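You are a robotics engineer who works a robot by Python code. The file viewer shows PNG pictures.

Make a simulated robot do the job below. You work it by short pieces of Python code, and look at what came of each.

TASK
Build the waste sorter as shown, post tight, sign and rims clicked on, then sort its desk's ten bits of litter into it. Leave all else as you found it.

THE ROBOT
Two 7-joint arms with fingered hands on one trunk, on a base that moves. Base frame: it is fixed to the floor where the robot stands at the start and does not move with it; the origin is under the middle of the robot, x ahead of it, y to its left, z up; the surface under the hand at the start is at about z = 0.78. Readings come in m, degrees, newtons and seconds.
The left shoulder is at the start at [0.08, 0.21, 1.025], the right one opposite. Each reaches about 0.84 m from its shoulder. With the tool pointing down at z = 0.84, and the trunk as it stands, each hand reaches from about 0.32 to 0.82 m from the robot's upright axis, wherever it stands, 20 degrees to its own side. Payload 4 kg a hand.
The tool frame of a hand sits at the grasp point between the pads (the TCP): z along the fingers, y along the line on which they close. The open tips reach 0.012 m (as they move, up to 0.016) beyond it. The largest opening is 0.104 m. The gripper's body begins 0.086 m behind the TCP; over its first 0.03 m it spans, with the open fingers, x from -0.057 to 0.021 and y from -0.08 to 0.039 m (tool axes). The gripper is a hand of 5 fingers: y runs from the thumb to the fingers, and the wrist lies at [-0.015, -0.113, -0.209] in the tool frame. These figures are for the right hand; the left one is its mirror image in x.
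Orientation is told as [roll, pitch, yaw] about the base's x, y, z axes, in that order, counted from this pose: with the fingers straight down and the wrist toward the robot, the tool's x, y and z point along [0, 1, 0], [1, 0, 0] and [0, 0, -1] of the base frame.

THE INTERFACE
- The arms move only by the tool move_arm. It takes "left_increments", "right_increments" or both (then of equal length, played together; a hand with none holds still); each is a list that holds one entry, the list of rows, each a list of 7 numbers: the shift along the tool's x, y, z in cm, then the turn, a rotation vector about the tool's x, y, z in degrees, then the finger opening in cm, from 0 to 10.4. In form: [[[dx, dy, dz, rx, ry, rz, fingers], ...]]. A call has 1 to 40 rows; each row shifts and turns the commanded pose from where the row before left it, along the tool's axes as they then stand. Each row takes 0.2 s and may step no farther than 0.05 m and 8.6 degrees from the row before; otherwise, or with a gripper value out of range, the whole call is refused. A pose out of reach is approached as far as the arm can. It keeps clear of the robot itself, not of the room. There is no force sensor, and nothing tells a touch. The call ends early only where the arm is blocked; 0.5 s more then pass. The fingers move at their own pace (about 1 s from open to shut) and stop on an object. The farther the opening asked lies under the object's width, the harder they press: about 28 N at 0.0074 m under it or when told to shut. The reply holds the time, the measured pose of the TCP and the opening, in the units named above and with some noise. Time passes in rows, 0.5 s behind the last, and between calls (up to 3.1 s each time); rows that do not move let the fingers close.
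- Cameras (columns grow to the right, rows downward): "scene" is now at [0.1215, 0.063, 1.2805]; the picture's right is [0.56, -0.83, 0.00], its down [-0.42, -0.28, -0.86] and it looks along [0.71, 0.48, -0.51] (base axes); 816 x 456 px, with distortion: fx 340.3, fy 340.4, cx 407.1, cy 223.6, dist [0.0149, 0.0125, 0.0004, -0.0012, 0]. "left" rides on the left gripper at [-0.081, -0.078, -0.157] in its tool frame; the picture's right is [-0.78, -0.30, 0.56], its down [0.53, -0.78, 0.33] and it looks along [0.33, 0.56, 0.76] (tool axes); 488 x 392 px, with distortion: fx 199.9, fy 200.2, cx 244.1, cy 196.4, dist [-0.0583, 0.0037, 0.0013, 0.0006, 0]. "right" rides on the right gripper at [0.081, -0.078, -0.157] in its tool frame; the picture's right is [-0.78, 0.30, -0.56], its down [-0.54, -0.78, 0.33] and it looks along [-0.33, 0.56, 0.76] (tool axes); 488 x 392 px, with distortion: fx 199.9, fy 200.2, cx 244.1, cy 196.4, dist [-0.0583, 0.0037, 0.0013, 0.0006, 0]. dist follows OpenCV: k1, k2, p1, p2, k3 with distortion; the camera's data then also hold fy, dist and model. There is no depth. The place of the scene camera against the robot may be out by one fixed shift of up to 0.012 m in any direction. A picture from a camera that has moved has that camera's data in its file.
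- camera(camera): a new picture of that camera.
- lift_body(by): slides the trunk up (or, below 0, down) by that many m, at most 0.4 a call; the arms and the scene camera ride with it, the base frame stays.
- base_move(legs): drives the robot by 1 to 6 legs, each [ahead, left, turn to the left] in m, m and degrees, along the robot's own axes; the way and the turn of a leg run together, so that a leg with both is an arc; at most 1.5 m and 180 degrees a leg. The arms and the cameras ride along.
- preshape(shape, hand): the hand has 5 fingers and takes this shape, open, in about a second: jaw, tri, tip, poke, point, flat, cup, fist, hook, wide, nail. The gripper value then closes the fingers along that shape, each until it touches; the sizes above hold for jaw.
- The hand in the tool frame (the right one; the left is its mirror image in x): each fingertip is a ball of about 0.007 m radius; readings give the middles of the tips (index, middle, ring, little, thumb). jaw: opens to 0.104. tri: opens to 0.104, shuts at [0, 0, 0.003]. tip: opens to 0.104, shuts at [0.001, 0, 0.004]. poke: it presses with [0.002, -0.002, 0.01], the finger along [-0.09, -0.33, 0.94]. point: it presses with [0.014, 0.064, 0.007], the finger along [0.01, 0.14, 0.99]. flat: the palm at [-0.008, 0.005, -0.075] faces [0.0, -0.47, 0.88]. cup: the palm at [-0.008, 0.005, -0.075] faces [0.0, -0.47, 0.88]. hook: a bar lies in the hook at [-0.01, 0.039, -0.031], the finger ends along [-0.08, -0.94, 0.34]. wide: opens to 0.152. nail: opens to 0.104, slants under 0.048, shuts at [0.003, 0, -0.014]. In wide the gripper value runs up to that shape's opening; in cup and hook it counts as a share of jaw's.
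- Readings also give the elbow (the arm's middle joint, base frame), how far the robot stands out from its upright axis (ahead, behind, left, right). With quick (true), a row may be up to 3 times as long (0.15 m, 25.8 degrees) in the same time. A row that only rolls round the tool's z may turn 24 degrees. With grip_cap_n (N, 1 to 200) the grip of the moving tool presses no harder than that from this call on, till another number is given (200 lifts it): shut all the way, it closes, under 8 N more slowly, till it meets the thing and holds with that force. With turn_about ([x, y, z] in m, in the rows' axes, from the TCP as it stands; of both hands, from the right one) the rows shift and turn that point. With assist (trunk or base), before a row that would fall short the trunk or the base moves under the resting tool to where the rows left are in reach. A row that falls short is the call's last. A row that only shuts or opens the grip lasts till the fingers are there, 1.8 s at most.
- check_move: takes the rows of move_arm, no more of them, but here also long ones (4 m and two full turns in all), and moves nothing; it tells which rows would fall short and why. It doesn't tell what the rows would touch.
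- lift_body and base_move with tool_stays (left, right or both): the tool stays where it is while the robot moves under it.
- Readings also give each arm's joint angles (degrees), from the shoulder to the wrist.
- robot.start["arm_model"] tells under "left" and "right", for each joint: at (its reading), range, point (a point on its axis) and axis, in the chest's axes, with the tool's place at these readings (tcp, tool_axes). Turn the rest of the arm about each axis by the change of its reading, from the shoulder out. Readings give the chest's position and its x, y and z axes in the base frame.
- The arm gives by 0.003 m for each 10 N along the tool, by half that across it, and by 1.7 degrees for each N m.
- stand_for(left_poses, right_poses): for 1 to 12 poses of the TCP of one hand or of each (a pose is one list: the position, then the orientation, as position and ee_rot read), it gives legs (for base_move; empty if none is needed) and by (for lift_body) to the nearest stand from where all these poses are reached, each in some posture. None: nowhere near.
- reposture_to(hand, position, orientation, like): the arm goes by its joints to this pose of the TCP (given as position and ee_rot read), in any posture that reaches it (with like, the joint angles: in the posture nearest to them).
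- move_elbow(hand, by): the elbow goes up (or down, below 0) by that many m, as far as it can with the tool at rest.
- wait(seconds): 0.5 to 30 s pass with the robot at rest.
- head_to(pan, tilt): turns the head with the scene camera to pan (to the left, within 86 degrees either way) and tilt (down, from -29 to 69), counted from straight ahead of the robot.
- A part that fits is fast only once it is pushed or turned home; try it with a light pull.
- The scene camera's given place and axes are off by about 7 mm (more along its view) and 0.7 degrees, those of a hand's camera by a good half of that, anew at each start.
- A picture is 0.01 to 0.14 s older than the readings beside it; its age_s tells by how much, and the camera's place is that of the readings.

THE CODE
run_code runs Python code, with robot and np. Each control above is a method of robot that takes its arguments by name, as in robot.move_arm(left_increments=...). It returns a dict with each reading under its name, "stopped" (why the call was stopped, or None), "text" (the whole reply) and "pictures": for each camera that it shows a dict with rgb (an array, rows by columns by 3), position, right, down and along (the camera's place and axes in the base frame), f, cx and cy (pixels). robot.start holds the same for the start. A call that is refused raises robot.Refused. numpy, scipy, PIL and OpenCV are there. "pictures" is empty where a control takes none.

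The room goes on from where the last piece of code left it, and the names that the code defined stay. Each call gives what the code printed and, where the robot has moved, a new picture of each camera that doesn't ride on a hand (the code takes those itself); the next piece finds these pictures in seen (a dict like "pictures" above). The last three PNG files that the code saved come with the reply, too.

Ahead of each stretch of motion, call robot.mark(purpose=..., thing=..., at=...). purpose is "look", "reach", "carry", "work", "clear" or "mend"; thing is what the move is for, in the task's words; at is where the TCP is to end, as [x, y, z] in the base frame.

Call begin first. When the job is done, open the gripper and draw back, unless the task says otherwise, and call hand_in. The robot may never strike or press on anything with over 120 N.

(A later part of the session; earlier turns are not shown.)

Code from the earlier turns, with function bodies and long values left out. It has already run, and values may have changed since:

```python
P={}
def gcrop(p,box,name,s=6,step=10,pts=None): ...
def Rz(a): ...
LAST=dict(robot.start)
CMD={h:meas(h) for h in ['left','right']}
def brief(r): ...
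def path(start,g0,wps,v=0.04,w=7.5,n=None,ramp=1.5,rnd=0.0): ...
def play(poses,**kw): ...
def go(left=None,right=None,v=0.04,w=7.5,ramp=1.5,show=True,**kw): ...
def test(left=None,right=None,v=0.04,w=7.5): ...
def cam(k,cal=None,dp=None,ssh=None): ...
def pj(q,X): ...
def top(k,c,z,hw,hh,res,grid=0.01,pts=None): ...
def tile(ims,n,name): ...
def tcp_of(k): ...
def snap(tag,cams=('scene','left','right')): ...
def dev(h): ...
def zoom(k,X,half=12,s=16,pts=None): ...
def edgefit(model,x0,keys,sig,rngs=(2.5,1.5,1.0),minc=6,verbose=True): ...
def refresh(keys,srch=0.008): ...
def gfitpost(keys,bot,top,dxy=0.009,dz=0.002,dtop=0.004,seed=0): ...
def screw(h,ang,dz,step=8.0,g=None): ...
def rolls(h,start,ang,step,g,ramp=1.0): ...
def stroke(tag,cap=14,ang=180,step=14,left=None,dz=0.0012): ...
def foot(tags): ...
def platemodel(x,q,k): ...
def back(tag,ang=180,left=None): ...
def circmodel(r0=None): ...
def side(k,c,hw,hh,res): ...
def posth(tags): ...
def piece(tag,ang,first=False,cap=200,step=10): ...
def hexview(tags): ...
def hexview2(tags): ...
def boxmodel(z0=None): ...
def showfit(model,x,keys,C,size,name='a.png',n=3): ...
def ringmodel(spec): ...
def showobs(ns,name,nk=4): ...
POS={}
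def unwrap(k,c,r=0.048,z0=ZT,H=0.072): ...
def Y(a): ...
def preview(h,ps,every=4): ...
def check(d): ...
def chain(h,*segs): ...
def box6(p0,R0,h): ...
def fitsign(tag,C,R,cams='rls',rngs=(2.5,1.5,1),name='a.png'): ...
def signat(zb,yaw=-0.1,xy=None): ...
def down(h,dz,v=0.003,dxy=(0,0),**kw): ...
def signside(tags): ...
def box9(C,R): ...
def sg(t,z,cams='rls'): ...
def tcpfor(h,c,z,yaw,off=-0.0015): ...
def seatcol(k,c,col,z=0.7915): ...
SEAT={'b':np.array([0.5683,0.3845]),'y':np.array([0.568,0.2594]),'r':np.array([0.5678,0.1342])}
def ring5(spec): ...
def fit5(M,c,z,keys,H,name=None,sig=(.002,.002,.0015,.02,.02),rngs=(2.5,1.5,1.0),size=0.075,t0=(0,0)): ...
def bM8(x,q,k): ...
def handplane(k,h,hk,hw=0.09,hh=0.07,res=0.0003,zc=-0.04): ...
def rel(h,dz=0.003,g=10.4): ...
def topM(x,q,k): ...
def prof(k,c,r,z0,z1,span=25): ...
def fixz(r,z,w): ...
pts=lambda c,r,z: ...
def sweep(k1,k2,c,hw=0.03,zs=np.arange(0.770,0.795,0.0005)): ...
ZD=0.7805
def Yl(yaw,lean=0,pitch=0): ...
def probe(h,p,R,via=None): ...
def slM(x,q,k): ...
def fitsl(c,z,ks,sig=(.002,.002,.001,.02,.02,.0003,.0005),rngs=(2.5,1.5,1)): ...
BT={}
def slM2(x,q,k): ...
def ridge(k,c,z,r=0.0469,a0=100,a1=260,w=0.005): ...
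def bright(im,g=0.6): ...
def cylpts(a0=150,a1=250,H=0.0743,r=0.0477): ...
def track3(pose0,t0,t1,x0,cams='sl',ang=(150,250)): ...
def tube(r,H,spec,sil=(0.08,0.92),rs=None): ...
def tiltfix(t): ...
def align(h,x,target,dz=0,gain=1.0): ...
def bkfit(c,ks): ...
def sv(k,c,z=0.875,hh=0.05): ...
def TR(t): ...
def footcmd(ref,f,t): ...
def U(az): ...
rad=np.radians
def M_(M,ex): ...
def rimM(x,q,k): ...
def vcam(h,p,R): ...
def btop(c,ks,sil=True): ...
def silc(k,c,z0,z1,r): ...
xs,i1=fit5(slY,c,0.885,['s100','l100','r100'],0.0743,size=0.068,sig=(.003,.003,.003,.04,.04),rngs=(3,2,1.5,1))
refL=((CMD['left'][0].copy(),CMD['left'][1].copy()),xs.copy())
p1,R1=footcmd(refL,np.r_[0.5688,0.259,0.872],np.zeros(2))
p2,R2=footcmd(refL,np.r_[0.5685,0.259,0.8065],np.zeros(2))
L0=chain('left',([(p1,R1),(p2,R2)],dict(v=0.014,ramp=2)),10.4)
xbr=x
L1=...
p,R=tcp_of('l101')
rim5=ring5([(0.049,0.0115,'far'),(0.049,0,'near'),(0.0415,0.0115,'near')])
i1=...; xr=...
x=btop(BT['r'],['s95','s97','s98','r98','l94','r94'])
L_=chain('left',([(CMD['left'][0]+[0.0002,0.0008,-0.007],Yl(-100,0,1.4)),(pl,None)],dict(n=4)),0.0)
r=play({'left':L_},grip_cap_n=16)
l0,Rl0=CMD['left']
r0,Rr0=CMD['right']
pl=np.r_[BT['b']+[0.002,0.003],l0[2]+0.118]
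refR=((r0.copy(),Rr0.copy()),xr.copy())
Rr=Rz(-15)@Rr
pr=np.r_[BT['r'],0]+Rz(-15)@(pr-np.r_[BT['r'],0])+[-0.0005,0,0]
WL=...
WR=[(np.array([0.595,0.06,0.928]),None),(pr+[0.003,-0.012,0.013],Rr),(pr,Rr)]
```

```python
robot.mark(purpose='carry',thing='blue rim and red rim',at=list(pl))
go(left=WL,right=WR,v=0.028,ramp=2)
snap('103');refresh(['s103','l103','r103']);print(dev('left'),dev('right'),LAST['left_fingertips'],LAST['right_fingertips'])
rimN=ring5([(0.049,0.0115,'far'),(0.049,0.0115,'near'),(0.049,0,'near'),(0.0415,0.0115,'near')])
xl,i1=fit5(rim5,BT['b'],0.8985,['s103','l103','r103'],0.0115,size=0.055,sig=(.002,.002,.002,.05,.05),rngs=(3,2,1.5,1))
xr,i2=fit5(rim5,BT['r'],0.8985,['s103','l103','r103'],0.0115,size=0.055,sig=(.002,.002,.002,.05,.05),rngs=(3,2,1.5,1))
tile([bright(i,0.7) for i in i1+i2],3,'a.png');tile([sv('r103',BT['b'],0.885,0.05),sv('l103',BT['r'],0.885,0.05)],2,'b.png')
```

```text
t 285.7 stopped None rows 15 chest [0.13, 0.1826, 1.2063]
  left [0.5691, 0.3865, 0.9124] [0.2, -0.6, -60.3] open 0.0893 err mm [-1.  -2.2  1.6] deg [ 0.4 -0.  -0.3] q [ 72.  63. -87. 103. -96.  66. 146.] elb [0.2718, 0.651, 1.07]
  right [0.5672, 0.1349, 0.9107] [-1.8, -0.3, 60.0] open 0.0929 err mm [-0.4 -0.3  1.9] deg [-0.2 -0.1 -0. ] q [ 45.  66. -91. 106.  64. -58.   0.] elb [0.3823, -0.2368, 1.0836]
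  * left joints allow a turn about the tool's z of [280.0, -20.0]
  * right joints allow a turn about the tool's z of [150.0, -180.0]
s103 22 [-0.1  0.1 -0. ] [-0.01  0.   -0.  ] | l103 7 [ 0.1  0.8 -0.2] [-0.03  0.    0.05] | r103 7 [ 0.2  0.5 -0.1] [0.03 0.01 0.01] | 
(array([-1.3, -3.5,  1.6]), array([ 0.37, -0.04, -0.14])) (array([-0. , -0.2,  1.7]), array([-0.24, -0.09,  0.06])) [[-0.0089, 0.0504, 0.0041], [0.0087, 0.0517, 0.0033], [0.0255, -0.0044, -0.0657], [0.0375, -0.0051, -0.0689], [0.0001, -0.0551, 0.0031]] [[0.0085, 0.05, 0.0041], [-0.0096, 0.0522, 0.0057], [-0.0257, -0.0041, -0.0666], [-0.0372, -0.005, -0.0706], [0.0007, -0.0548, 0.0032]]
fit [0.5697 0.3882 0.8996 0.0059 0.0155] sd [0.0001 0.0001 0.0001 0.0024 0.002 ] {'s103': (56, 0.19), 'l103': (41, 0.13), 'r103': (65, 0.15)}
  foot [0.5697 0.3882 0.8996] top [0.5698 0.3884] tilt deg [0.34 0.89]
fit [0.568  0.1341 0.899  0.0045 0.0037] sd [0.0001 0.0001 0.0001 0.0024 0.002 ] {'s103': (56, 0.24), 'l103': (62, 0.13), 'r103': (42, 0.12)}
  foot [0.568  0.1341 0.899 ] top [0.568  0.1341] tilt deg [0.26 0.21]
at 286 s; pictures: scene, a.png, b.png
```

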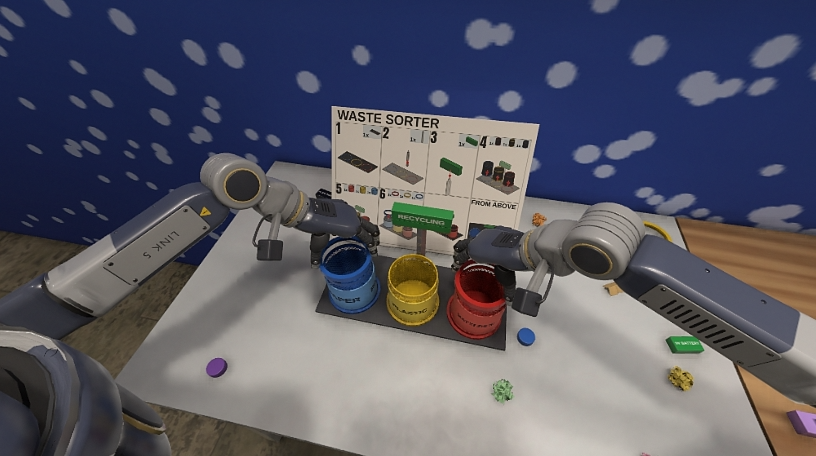

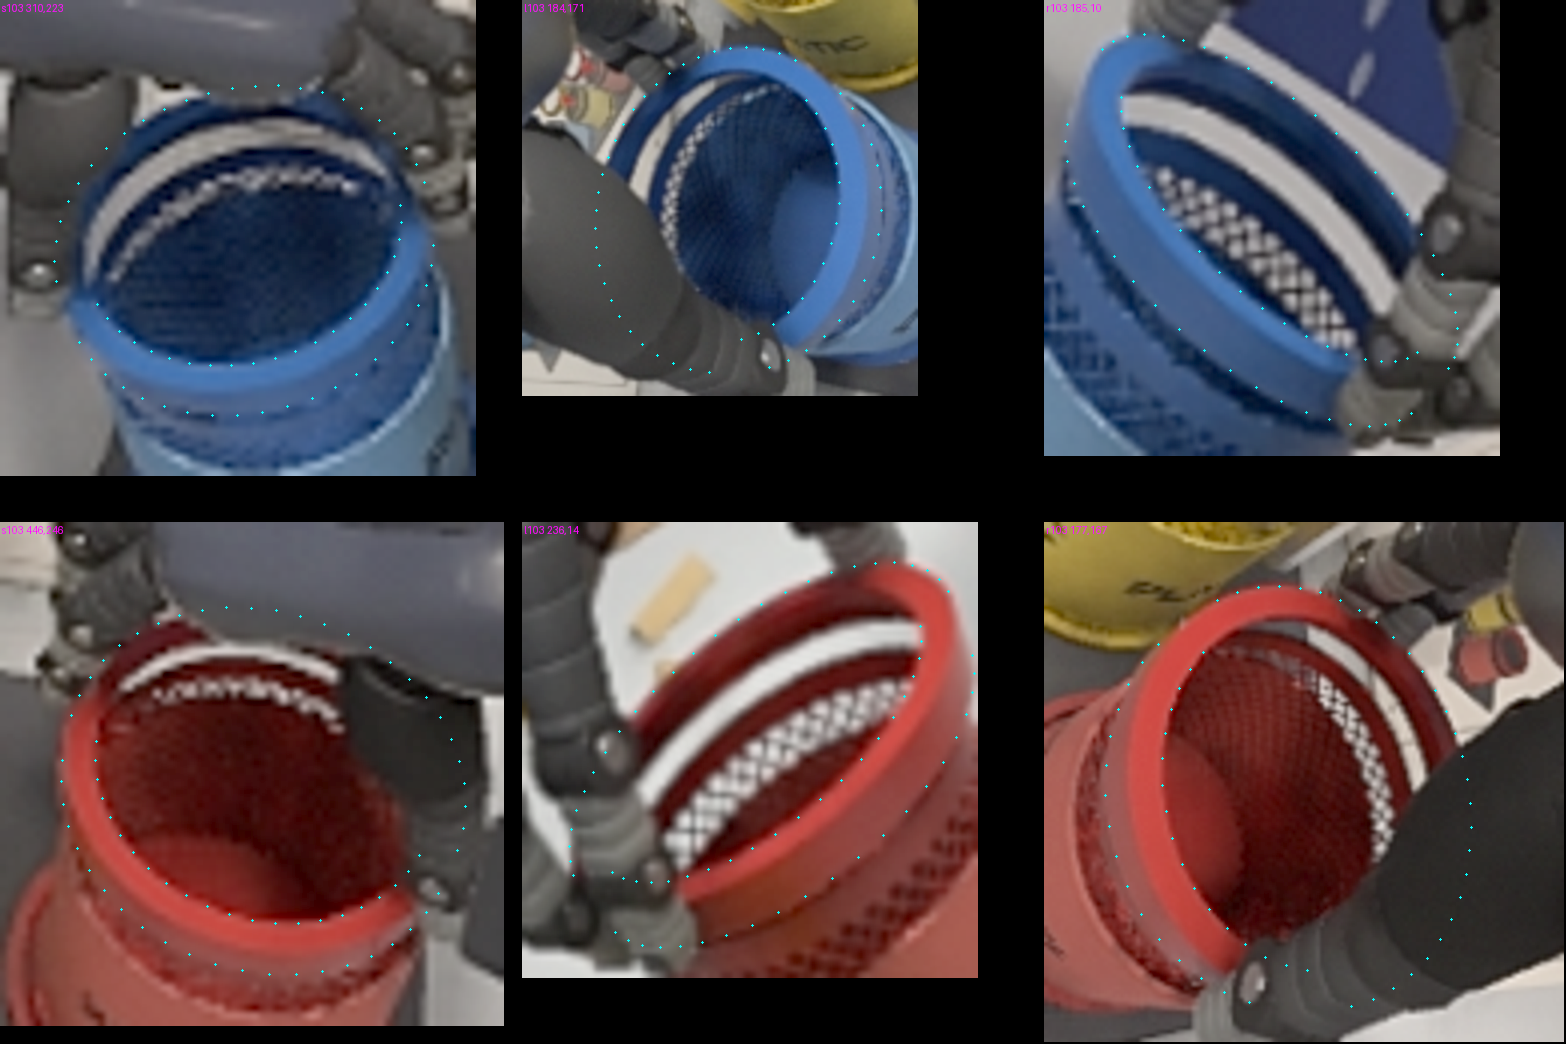

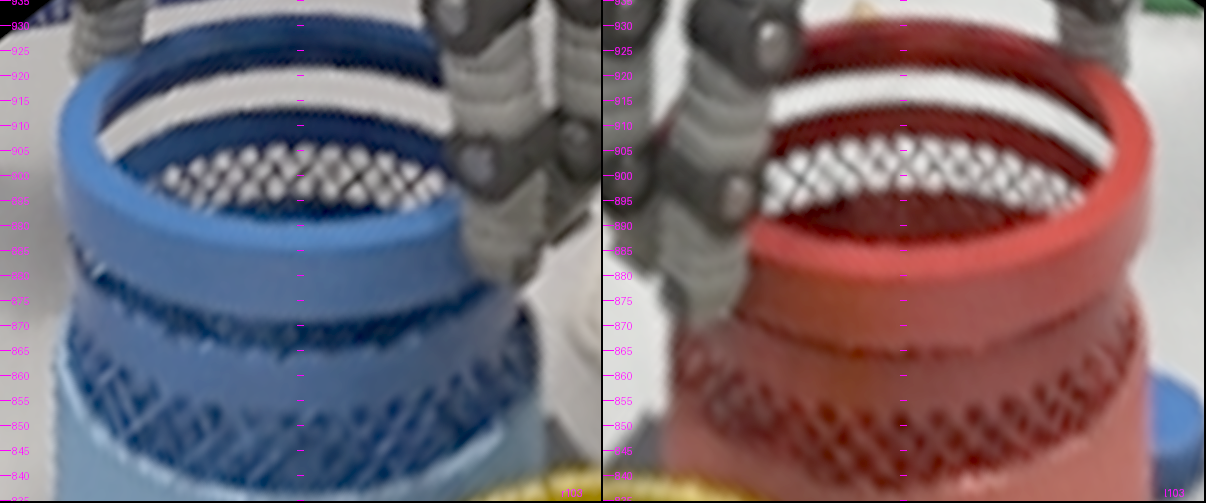

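```python
def farM(c0):
    def M(x,q,k):
        X,T,V=ring5([(0.0448,0.104,'far')])(np.r_[x[:2],0.7888+x[2],0,0],q,k)
        d=(q['position'][:2]-x[:2]);d/=np.linalg.norm(d);return X,T,V&((X[:,:2]-x[:2])@d<-0.025)
    return M
for n in 'br':
    x=edgefit(farM(0),np.r_[BT[n],0],['s103','l103','r103'],(.001,.001,.0004),rngs=(1.5,1,1))
tile([bright(top(k,BT[n],0.8926,0.056,0.056,0.0002,pts=pts(BT[n],0.0448,0))) for n in 'br' for k in ['s103','l103','r103']],3,'a.png')
```

```text
fit [ 0.5675  0.3856 -0.0002] sd [0.0002 0.0002 0.0001] {'s103': (15, 0.1), 'l103': (11, 0.12), 'r103': (14, 0.02)}
fit [ 0.5685  0.1331 -0.    ] sd [0.0003 0.0002 0.0002] {'s103': (10, 0.12), 'l103': (15, 0.01), 'r103': (10, 0.01)}
at 286 s; pictures: a.png
```

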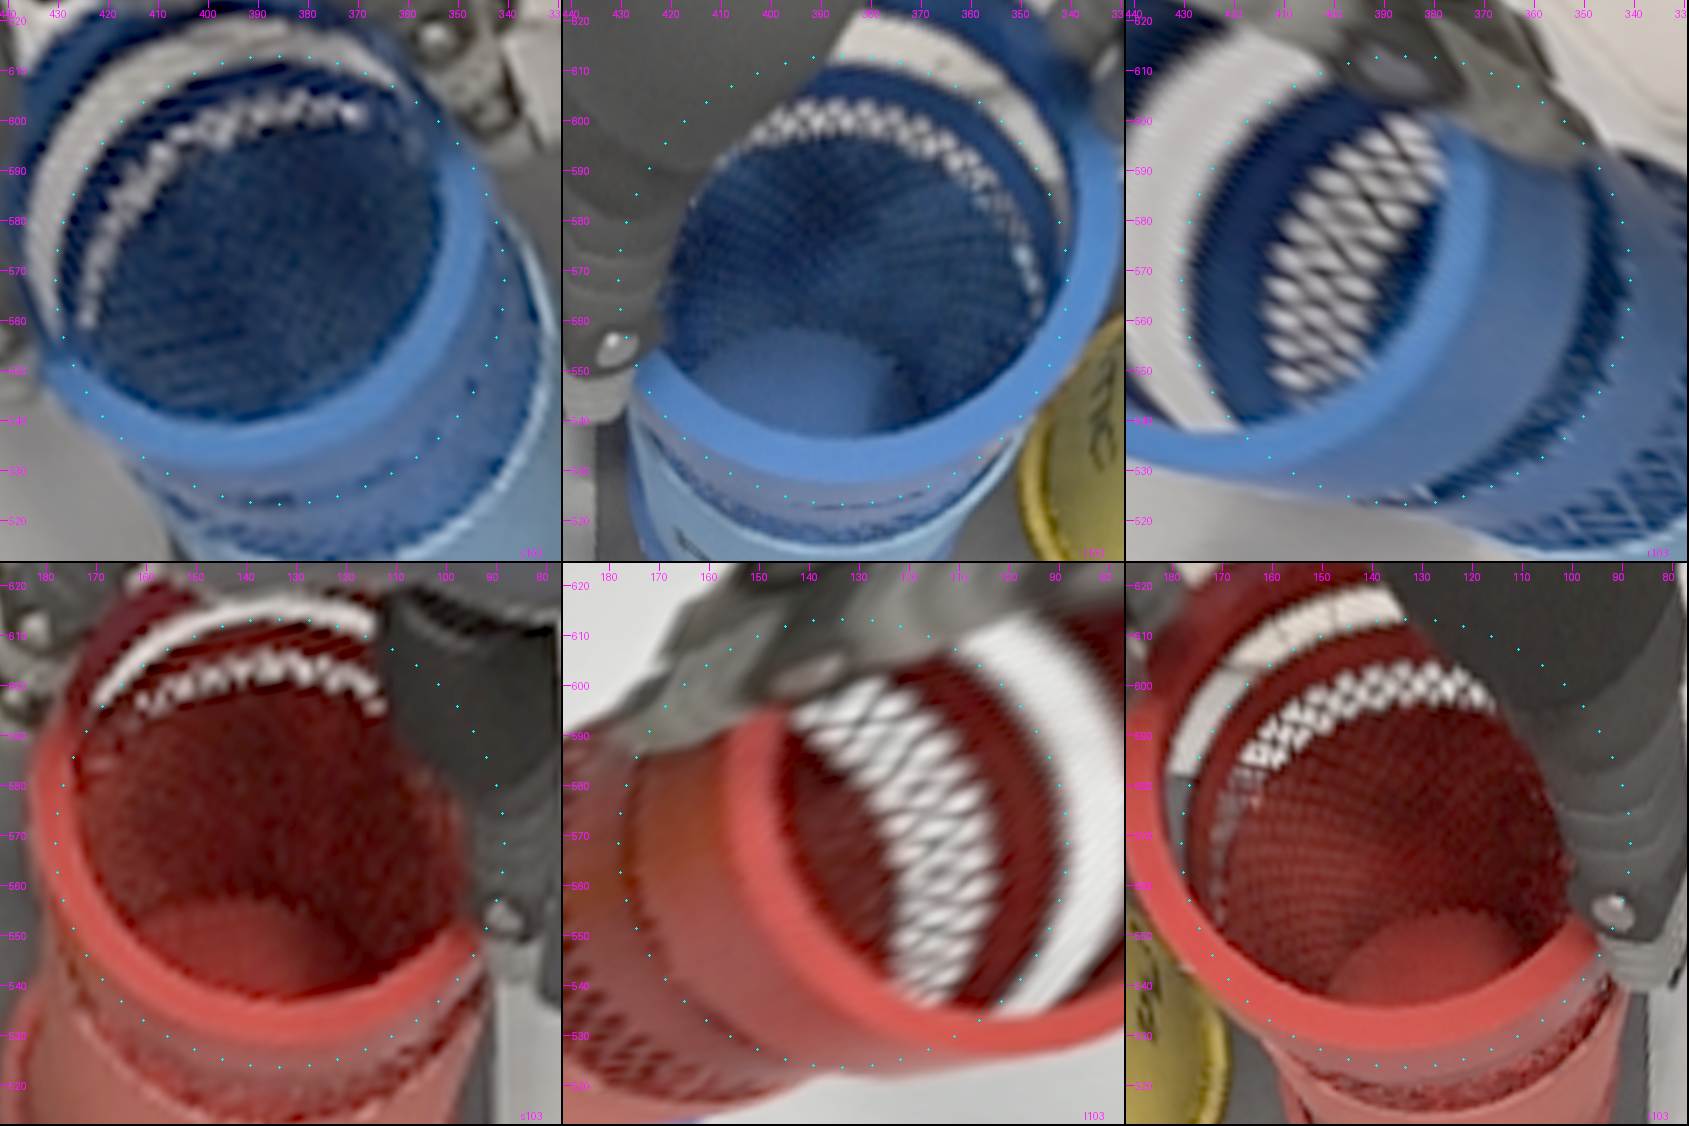

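```python
BT['b']=np.array([0.5677,0.3856]);BT['r']=np.array([0.5684,0.1332]);uL=U(-60);uR=U(60)
def ref(h,x): return ((CMD[h][0].copy(),CMD[h][1].copy()),np.array(x).copy())
def stage1(rf,c,u): return [footcmd(rf,f,t)+(0.0,) for f,t in [(np.r_[(c+rf[1][:2])/2,rf[1][2]-0.001],(rad(2)*u+rf[1][3:5])/2),(np.r_[c+0.0004*u,0.8968],rad(2)*u),(np.r_[c+0.0005*u,0.8958],rad(2)*u)]]
def stage2(rf,c,u): return [footcmd(rf,f,t)+(0.0,) for f,t in [(np.r_[c+0.0005*u,0.8938],rad(2)*u),(np.r_[c+0.0004*u,0.8922],rad(2)*u),(np.r_[c-0.0007*u,0.8916],rad(2)*u),(np.r_[c-0.001*u,0.890],rad(1.6)*u),(np.r_[c-0.0007*u,0.888],rad(0.7)*u),(np.r_[c-0.0003*u,0.887],rad(0.0)*u)]]
def rimfits(t,z,tl=(0,0),tr=(0,0),show=True):
    snap(t);refresh([c+t for c in 'slr']);print(dev('left'),dev('right'))
    ks=[c+t for c in 'slr']
    xl,i1=fit5(rim5,BT['b'],z,ks,0.0115,size=0.055,sig=(.002,.002,.002,.05,.05),rngs=(2.5,1.5,1),t0=tl)
    xr,i2=fit5(rim5,BT['r'],z,ks,0.0115,size=0.055,sig=(.002,.002,.002,.05,.05),rngs=(2.5,1.5,1),t0=tr)
    if show: tile([bright(i,0.7) for i in i1+i2],3,'a.png')
    tile([sv('r'+t,BT['b'],0.885,0.045),sv('l'+t,BT['r'],0.885,0.045)],2,'b.png');return xl,xr
L_=stage1(ref('left',xl),BT['b'],uL);R_=stage1(ref('right',xr),BT['r'],uR)
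robot.mark(purpose='carry',thing='blue rim and red rim',at=list(L_[-1][0]))
r=play({'left':L_,'right':R_})
xl,xr=rimfits('104',0.8958,rad(2)*uL,rad(2)*uR,show=False)
```

```text
s104 22 [-0.1  0.1 -0. ] [-0.  0. -0.] | l104 5 [ 0.5  0.7 -0.1] [0.04 0.   0.08] | r104 8 [ 0.1 -0.1 -0.1] [ 0.   -0.   -0.02] | 
(array([-1.7, -2.7,  0.6]), array([ 0.13, -0.19, -0.21])) (array([ 0.4, -0.1,  0.6]), array([ 0.25, -0.17, -0.11]))
fit [ 0.5679  0.3861  0.895   0.0156 -0.0281] sd [0.0001 0.0001 0.0001 0.0025 0.002 ] {'s104': (59, 0.14), 'l104': (47, 0.13), 'r104': (61, 0.15)}
  foot [0.5679 0.3861 0.895 ] top [0.5681 0.3857] tilt deg [ 0.89 -1.61]
fit [0.5684 0.133  0.8951 0.0183 0.0256] sd [0.0001 0.0001 0.0001 0.0023 0.002 ] {'s104': (59, 0.13), 'l104': (60, 0.13), 'r104': (45, 0.13)}
  foot [0.5684 0.133  0.8951] top [0.5686 0.1333] tilt deg [1.05 1.47]
at 287 s; pictures: scene, b.png
```

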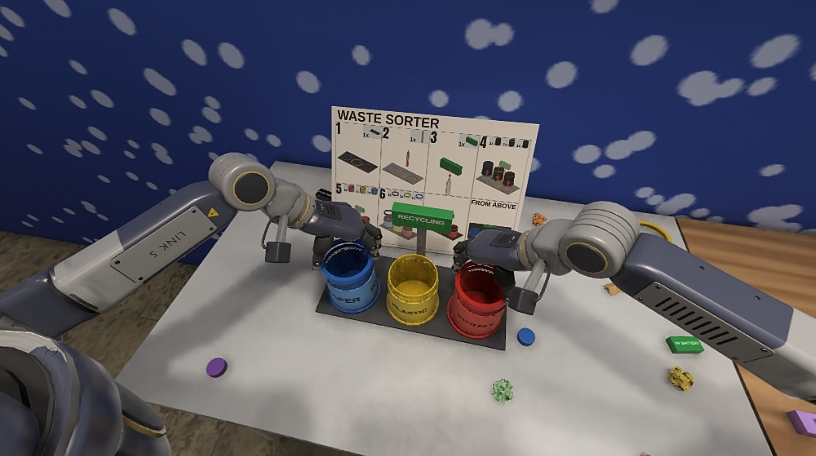

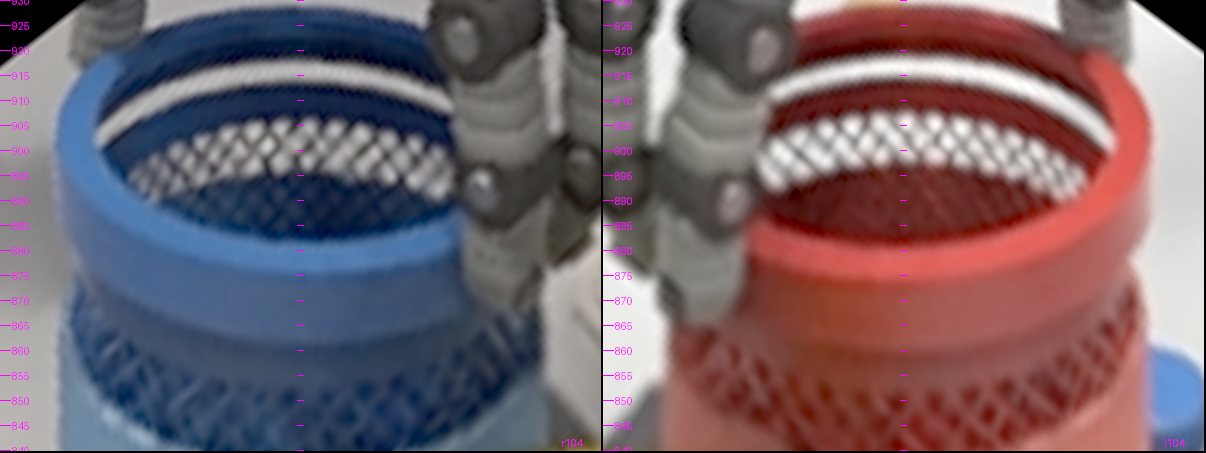

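```python
L_=stage2(ref('left',xl),BT['b'],uL);R_=stage2(ref('right',xr),BT['r'],uR)
robot.mark(purpose='carry',thing='blue rim and red rim',at=list(L_[-1][0]))
r=play({'left':L_,'right':R_})
xl,xr=rimfits('105',0.8875,show=True)
```

```text
s105 22 [-0.1  0.1 -0. ] [-0.  0. -0.] | l105 7 [0.5 0.1 0.1] [-0.04 -0.04  0.03] | r105 7 [-0.1  0.5 -0.2] [0.01 0.   0.04] | 
(array([-2.5, -2.3,  0.7]), array([ 0.06,  0.13, -0.08])) (array([ 0.6, -1.2,  1.2]), array([-0.16,  0.26, -0.28]))
fit [0.5666 0.3855 0.8877 0.0098 0.0013] sd [0.0001 0.0001 0.0001 0.0025 0.002 ] {'s105': (57, 0.23), 'l105': (45, 0.17), 'r105': (62, 0.2)}
  foot [0.5666 0.3855 0.8877] top [0.5667 0.3855] tilt deg [0.56 0.08]
fit [0.5689 0.1327 0.8869 0.0092 0.0012] sd [0.0001 0.0001 0.0001 0.0024 0.002 ] {'s105': (56, 0.24), 'l105': (63, 0.14), 'r105': (46, 0.13)}
  foot [0.5689 0.1327 0.8869] top [0.569  0.1327] tilt deg [0.53 0.07]
at 288 s; pictures: scene, a.png, b.png
```

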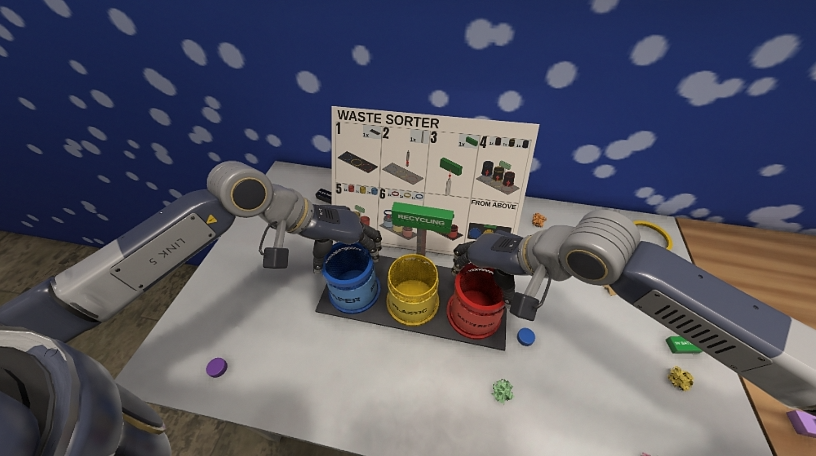

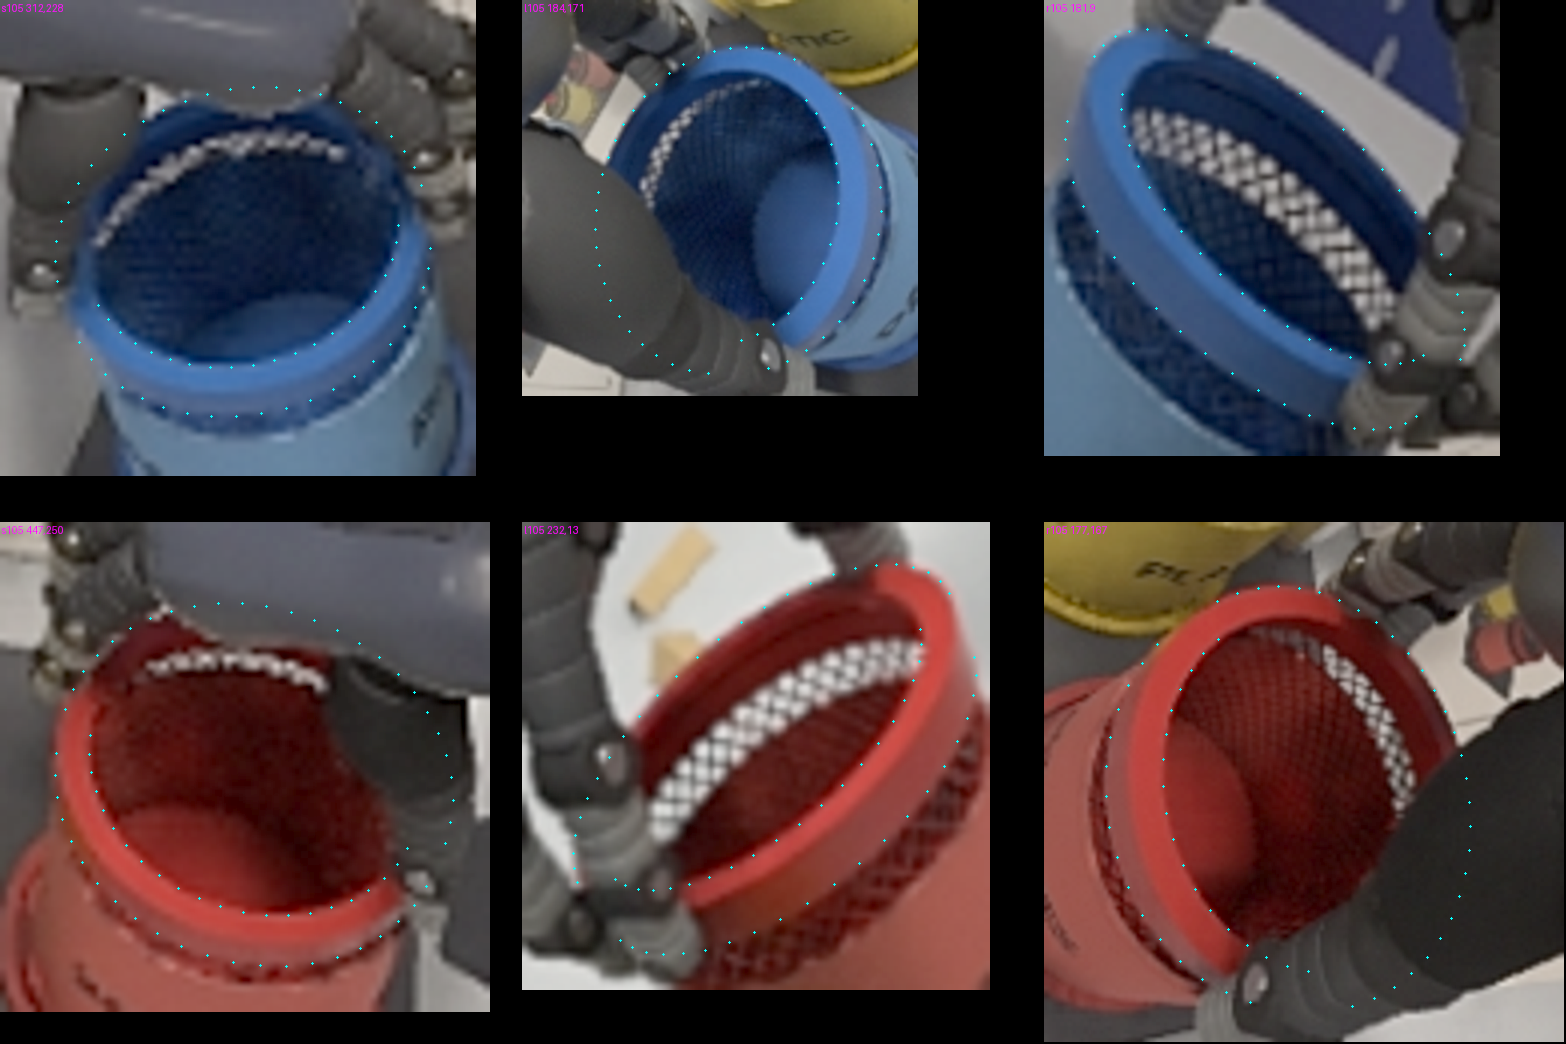

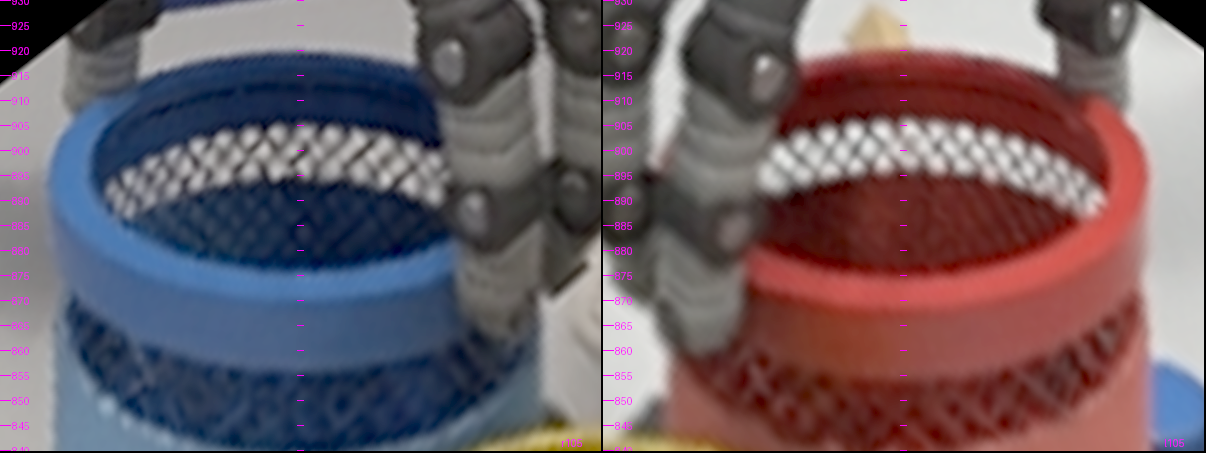

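```python
rfL=ref('left',xl);rfR=ref('right',xr)
def both(zs,**kw):
    L_=[footcmd(rfL,np.r_[BT['b']+[-0.0003,0],z],np.zeros(2))+(0.0,) for z in zs];R_=[footcmd(rfR,np.r_[BT['r']+[0.0002,-0.0002],z],np.zeros(2))+(0.0,) for z in zs]
    r=play({'left':L_,'right':R_},**kw);print(r['t'],r['stopped'],r['chest position'],r['chest axes'][0],r['left_opening'],r['right_opening']);return r
robot.mark(purpose='work',thing='blue rim and red rim',at=list(CMD['left'][0]-[0,0,0.004]))
both([0.885,0.8828],grip_cap_n=24)
xl,xr=rimfits('106',0.885,show=False)
both([0.880,0.877,0.874,0.8715])
xl2,xr2=rimfits('107',0.884,show=False)
tile([sv(c+t,BT[n],0.885,0.04) for t in ['105','106','107'] for c,n in [('r','b'),('l','r')]],2,'b.png')
```

```text
289.1 None [0.1281, 0.1821, 1.2054] [1.0, -0.0041, -0.0013] 0.0887 0.0931
s106 22 [-0.   0.1 -0.1] [-0.  0. -0.] | l106 7 [ 0.2 -0.  -0.1] [-0.08 -0.02  0.02] | r106 7 [ 0.1 -0.1  0.3] [ 0.08 -0.03 -0.02] | 
(array([-2. , -1.3,  3. ]), array([ 0.14,  0.15, -0.16])) (array([ 0.1, -0.4,  3.2]), array([-0.19,  0.17, -0.31]))
fit [0.5675 0.3861 0.8851 0.0055 0.0038] sd [0.0001 0.0001 0.0001 0.0025 0.002 ] {'s106': (55, 0.25), 'l106': (44, 0.11), 'r106': (64, 0.24)}
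  foot [0.5675 0.3861 0.8851] top [0.5675 0.3861] tilt deg [0.32 0.22]
fit [ 0.5682  0.1334  0.8858  0.0044 -0.0031] sd [0.0001 0.0001 0.0001 0.0024 0.002 ] {'s106': (63, 0.14), 'l106': (63, 0.17), 'r106': (45, 0.13)}
  foot [0.5682 0.1334 0.8858] top [0.5683 0.1334] tilt deg [ 0.25 -0.18]
290.4 None [0.1239, 0.1828, 1.2072] [1.0, -0.0042, 0.0019] 0.0878 0.0922
s107 22 [-0.1  0.1 -0.1] [-0.  0. -0.] | l107 7 [ 0.   0.8 -0.6] [0.   0.02 0.05] | r107 7 [0.2 0.6 0.4] [ 0.06 -0.03  0.02] | 
(array([-1.8, -3.6, 12.4]), array([-0.1 , -0.5 ,  0.08])) (array([-1.3, -1.4, 11.5]), array([ 0.19, -0.39, -0.41]))
fit [ 0.5676  0.3857  0.8849  0.004  -0.0003] sd [0.0001 0.0001 0.0001 0.0025 0.0019] {'s107': (55, 0.25), 'l107': (42, 0.14), 'r107': (59, 0.13)}
  foot [0.5676 0.3857 0.8849] top [0.5676 0.3857] tilt deg [ 0.23 -0.02]
fit [ 0.568   0.133   0.885   0.0012 -0.0018] sd [0.0001 0.0001 0.0001 0.0025 0.002 ] {'s107': (58, 0.24), 'l107': (63, 0.25), 'r107': (46, 0.13)}
  foot [0.568 0.133 0.885] top [0.568 0.133] tilt deg [ 0.07 -0.1 ]
at 290 s; pictures: scene, b.png
```

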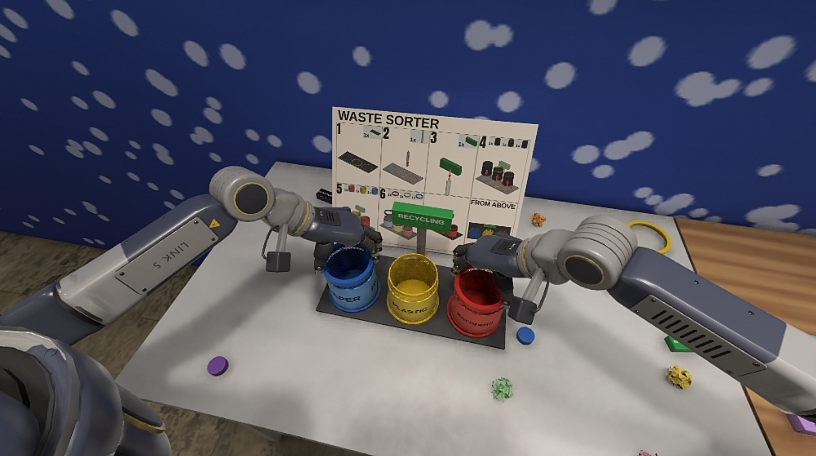

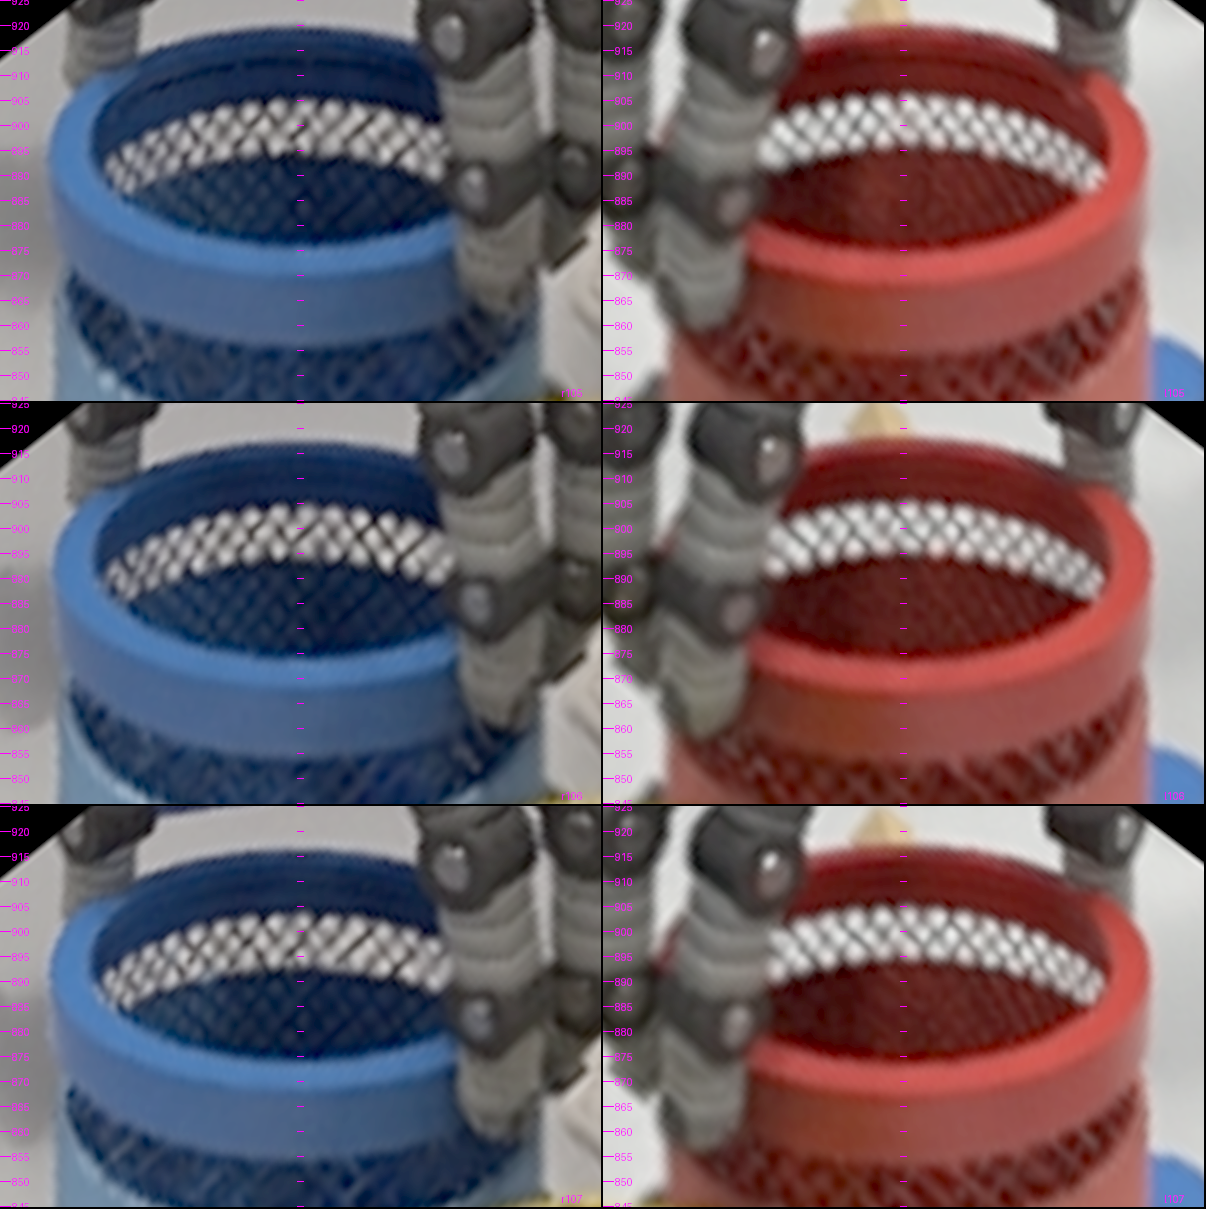

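```python
robot.mark(purpose='work',thing='blue rim and red rim',at=list(CMD['left'][0]+[0,0,0.0165]))
both([0.876,0.881,0.885,0.8875])
xl3,xr3=rimfits('108',0.888,show=False)
tile([sv(c+t,BT[n],0.87,0.055) for t in ['106','108'] for c,n in [('r','b'),('l','r')]],2,'b.png')
for t in ['106','108']:
    prof('r'+t,SEAT['b'],0.048,0.778,0.806,12);prof('s'+t,SEAT['b'],0.048,0.778,0.806);prof('s'+t,SEAT['r'],0.048,0.778,0.806)
```

```text
291.6 None [0.1286, 0.1829, 1.2058] [1.0, -0.0042, -0.0024] 0.088 0.0923
s108 22 [ 0.   0.1 -0.1] [-0.  0. -0.] | l108 7 [1.  0.1 0.1] [-0.05 -0.05  0.09] | r108 7 [-0.3  0.9 -0.3] [0.04 0.02 0.08] | 
(array([-3.2, -1.7, -0. ]), array([ 0.08,  0.31, -0.25])) (array([ 0.1, -1.5,  1.4]), array([-0.16,  0.28, -0.3 ]))
fit [ 0.5678  0.3867  0.8863 -0.0004  0.005 ] sd [0.0001 0.0001 0.0001 0.0027 0.0021] {'s108': (53, 0.26), 'l108': (44, 0.13), 'r108': (60, 0.24)}
  foot [0.5678 0.3867 0.8863] top [0.5678 0.3867] tilt deg [-0.03  0.29]
fit [ 0.5679  0.1336  0.8879 -0.0048 -0.0003] sd [0.0001 0.0001 0.0001 0.0026 0.002 ] {'s108': (59, 0.23), 'l108': (61, 0.23), 'r108': (44, 0.14)}
  foot [0.5679 0.1336 0.8879] top [0.5678 0.1336] tilt deg [-0.27 -0.01]
r106 az -113 el 45 [(0.7814, -3.5), (0.7872, 5.0), (0.7922, -7.099999904632568), (0.7962, 5.0), (0.8, -2.299999952316284), (0.8028, 3.299999952316284)]
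s106 az -150 el 63 [(0.7818, 9.699999809265137), (0.7906, -7.699999809265137), (0.7968, 8.699999809265137)]
s106 az 169 el 66 [(0.7796, 9.800000190734863), (0.7906, -9.100000381469727), (0.7978, 7.300000190734863)]
r108 az -113 el 45 [(0.7818, -3.700000047683716), (0.7866, 7.0), (0.7912, -6.599999904632568), (0.7948, -3.5), (0.7984, 8.100000381469727), (0.8024, 2.5999999046325684), (0.8058, -1.5)]
s108 az -150 el 63 [(0.7814, 9.800000190734863), (0.7918, -9.199999809265137), (0.7988, 8.5)]
s108 az 169 el 66 [(0.7796, 9.800000190734863), (0.79, -8.600000381469727), (0.7996, 6.800000190734863)]
at 292 s; pictures: scene, b.png
```

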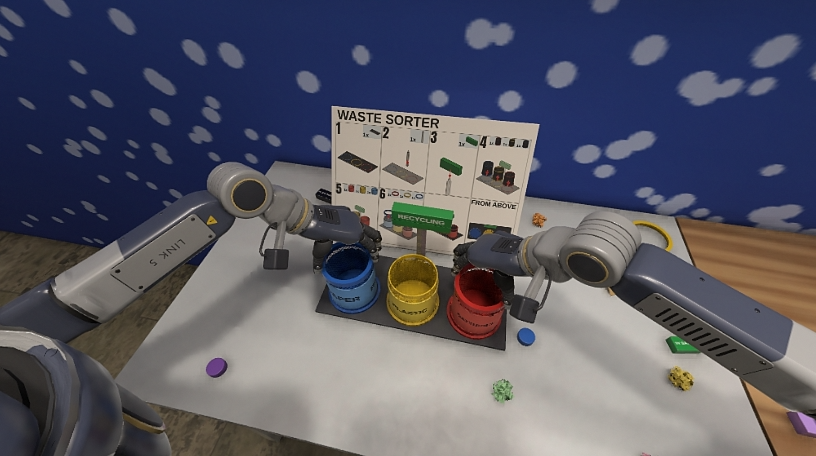

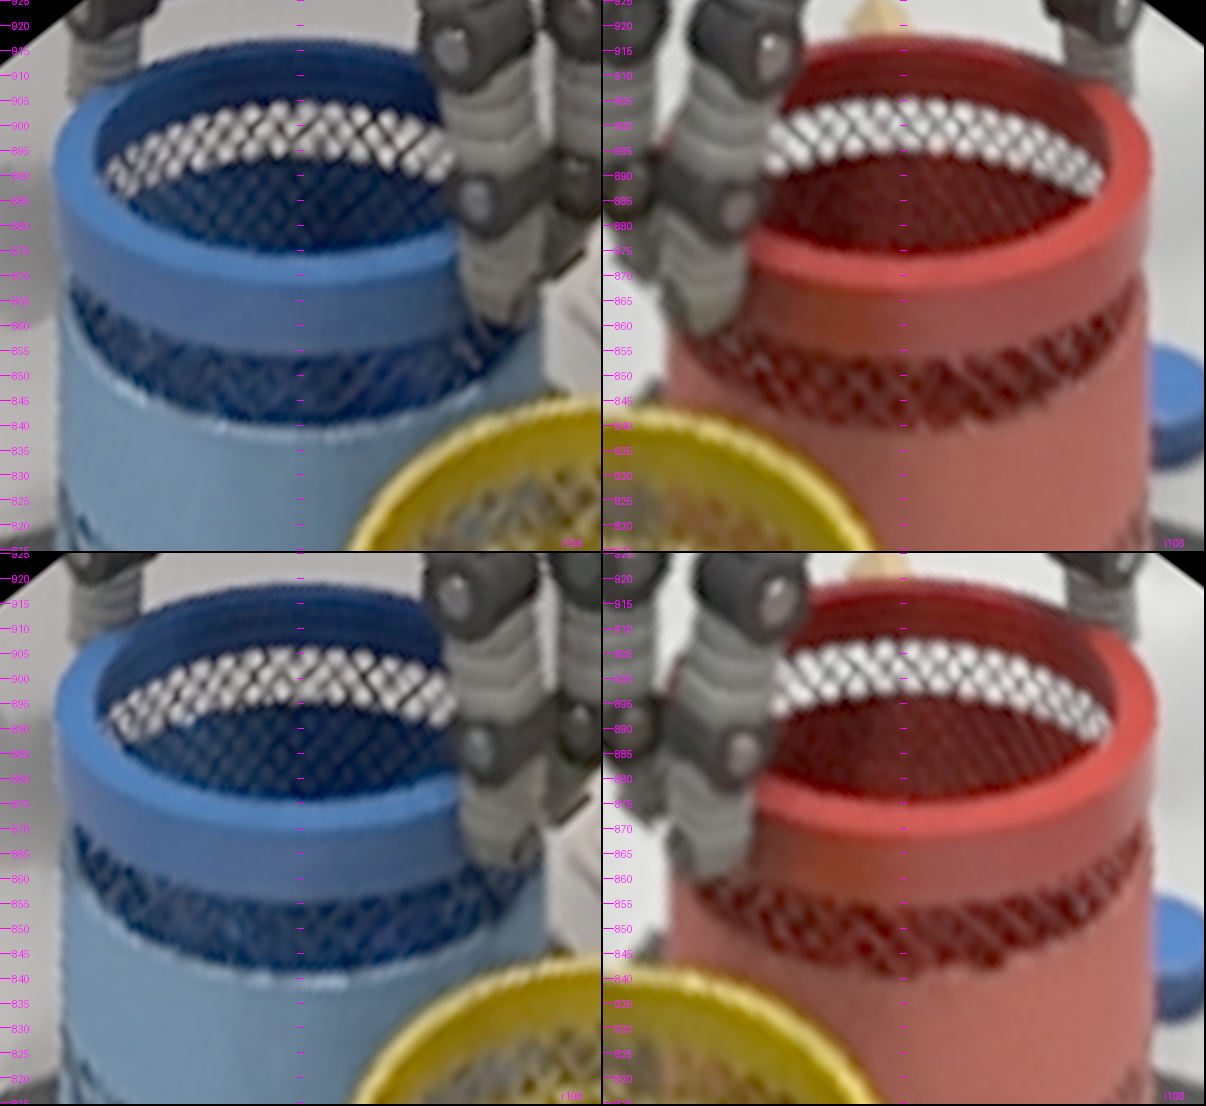

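```python
LIT={}
def capM(x,q,k): return ring5([(x[2],x[3],'all'),(x[2],0,'near')])(np.r_[x[:2],ZD,0,0],q,k)
def showm(M,x,ks,C,size):
    ims=[]
    for k in ks:
        q=cam(k);X,T,V=M(x,q,k);d=np.linalg.norm(np.array(C)-q['position']);half=int(size/d*q['f']*1.15)+3
        ims.append(bright(zoom(k,np.array(C),half,max(1,int(150/half)),X[V]),0.8))
    return ims
def vis(C,pre='slr',tags=range(74,109),m=20):
    out=[]
    for t in tags:
        for c in pre:
            k=c+str(t)
            if k in P:
                q=cam(k);v=np.array(C)-q['position'];H,W=q['rgb'].shape[:2]
                if v@q['along']>0.45*np.linalg.norm(v):
                    u,w=pj(q,np.array(C)).ravel()[:2]
                    if m<u<W-m and m<w<H-m: out.append((round(np.linalg.norm(v)/q['f']*1000,2),k))
    return sorted(out)
ims=[]
for n,c,ks in [('pcap',(0.37,0.57),['l74','l75','s108','s74','r81']),('bcap',(0.54,0.031),['r76','r95','r97','s108','l86'])]:
    uv=None
    x=edgefit(capM,np.r_[c,0.016,0.012],ks,(.004,.004,.002,.002),rngs=(4,2.5,1.5,1));LIT[n]=x;ims+=showm(capM,x,ks,np.r_[x[:2],0.786],0.025)
ks=['s108','s84','r84','s98','r86']
x=edgefit(rimM,np.r_[POS['yrim'],ZD,0,0,0.049,0.0115,0.0415],['s78','s84','r84','s98','r91'],(.002,.002,.0005,.001,.001,.0002,.0002,.0002));POS['yrim']=x[:2];xyr=x
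ims+=showm(rimM,x,['s78','s84','r84','s98','r91'],np.r_[x[:2],0.786],0.055)
tile(ims,5,'a.png')
for n,C in [('gbat',(0.58,-0.248,0.79)),('kbat',(0.824,0.553,0.79)),('card1',(0.686,-0.157,0.785)),('card2',(0.705,-0.233,0.785)),('gball',(0.43,0.07,0.795)),('pball',(0.372,-0.145,0.795)),('yball',(0.515,-0.219,0.795)),('oball',(0.835,-0.002,0.795))]: print(n,vis(C)[:12])
```

```text
fit [0.3678 0.5797 0.0157 0.0032] sd [0.     0.     0.     0.0002] {'l74': (58, 0.33), 'l75': (59, 0.13), 's108': (58, 0.27), 's74': (59, 0.3), 'r81': (43, 0.12)}
fit [0.5397 0.0319 0.0153 0.0133] sd [0.     0.     0.     0.0001] {'r76': (68, 0.24), 'r95': (68, 0.13), 'r97': (69, 0.13), 's108': (70, 0.12), 'l86': (67, 0.13)}
fit [ 0.8425 -0.2477  0.7803 -0.0003 -0.0001  0.0489  0.0117  0.0413] sd [0.0002 0.0002 0.0002 0.0009 0.0009 0.0001 0.0001 0.0001] {'s78': (71, 0.03), 's84': (71, 0.04), 'r84': (51, 0.08), 's98': (56, 0.18), 'r91': (51, 0.06)}
gbat [(np.float64(1.79), 'r75'), (np.float64(1.79), 'r79'), (np.float64(1.79), 'r80'), (np.float64(1.87), 'r78'), (np.float64(1.9), 'r74'), (np.float64(2.49), 's100'), (np.float64(2.49), 's101'), (np.float64(2.49), 's102'), (np.float64(2.49), 's103'), (np.float64(2.49), 's104'), (np.float64(2.49), 's105'), (np.float64(2.49), 's108')]
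kbat [(np.float64(1.58), 'l79'), (np.float64(1.58), 'l80'), (np.float64(1.58), 'l81'), (np.float64(1.59), 'l82'), (np.float64(1.59), 'l83'), (np.float64(1.66), 'l78'), (np.float64(2.3), 'l77'), (np.float64(2.34), 'l106'), (np.float64(2.34), 'l107'), (np.float64(2.34), 'l76'), (np.float64(2.35), 'l105'), (np.float64(2.35), 'l108')]
card1 [(np.float64(2.03), 'r75'), (np.float64(2.13), 'r74'), (np.float64(2.33), 'r79'), (np.float64(2.33), 'r80'), (np.float64(2.39), 'r78'), (np.float64(2.51), 'r89'), (np.float64(2.52), 's100'), (np.float64(2.52), 's101'), (np.float64(2.52), 's102'), (np.float64(2.52), 's103'), (np.float64(2.52), 's104'), (np.float64(2.52), 's105')]
card2 [(np.float64(2.2), 'r75'), (np.float64(2.3), 'r74'), (np.float64(2.31), 'r79'), (np.float64(2.31), 'r80'), (np.float64(2.37), 'r78'), (np.float64(2.65), 's100'), (np.float64(2.65), 's101'), (np.float64(2.65), 's102'), (np.float64(2.65), 's103'), (np.float64(2.65), 's104'), (np.float64(2.65), 's105'), (np.float64(2.65), 's106')]
gball [(np.float64(1.1), 'r90'), (np.float64(1.23), 'r77'), (np.float64(1.25), 'r107'), (np.float64(1.27), 'r106'), (np.float64(1.28), 'r105'), (np.float64(1.28), 'r108'), (np.float64(1.3), 'r76'), (np.float64(1.31), 'r95'), (np.float64(1.33), 'r104'), (np.float64(1.34), 'r103'), (np.float64(1.38), 'l102'), (np.float64(1.42), 'l101')]
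pball [(np.float64(1.22), 'r75'), (np.float64(1.36), 'r74'), (np.float64(1.48), 'r79'), (np.float64(1.48), 'r80'), (np.float64(1.57), 'r78'), (np.float64(2.26), 'l102'), (np.float64(2.27), 'l101'), (np.float64(2.92), 'l100'), (np.float64(2.92), 'l99'), (np.float64(2.95), 'l98'), (np.float64(3.02), 'l97'), (np.float64(3.05), 'l95')]
yball [(np.float64(1.54), 'r75'), (np.float64(1.6), 'r79'), (np.float64(1.6), 'r80'), (np.float64(1.66), 'r74'), (np.float64(1.68), 'r78'), (np.float64(2.36), 's100'), (np.float64(2.36), 's76'), (np.float64(2.36), 's82'), (np.float64(2.36), 's84'), (np.float64(2.36), 's95'), (np.float64(2.36), 's98'), (np.float64(2.36), 's99')]
oball [(np.float64(1.1), 'r85'), (np.float64(1.21), 'r84'), (np.float64(1.66), 'r96'), (np.float64(1.67), 'r97'), (np.float64(1.72), 'r95'), (np.float64(2.11), 'r100'), (np.float64(2.11), 'r101'), (np.float64(2.11), 'r102'), (np.float64(2.11), 'r98'), (np.float64(2.11), 'r99'), (np.float64(2.3), 'r77'), (np.float64(2.34), 'r76')]
at 292 s; pictures: a.png
```

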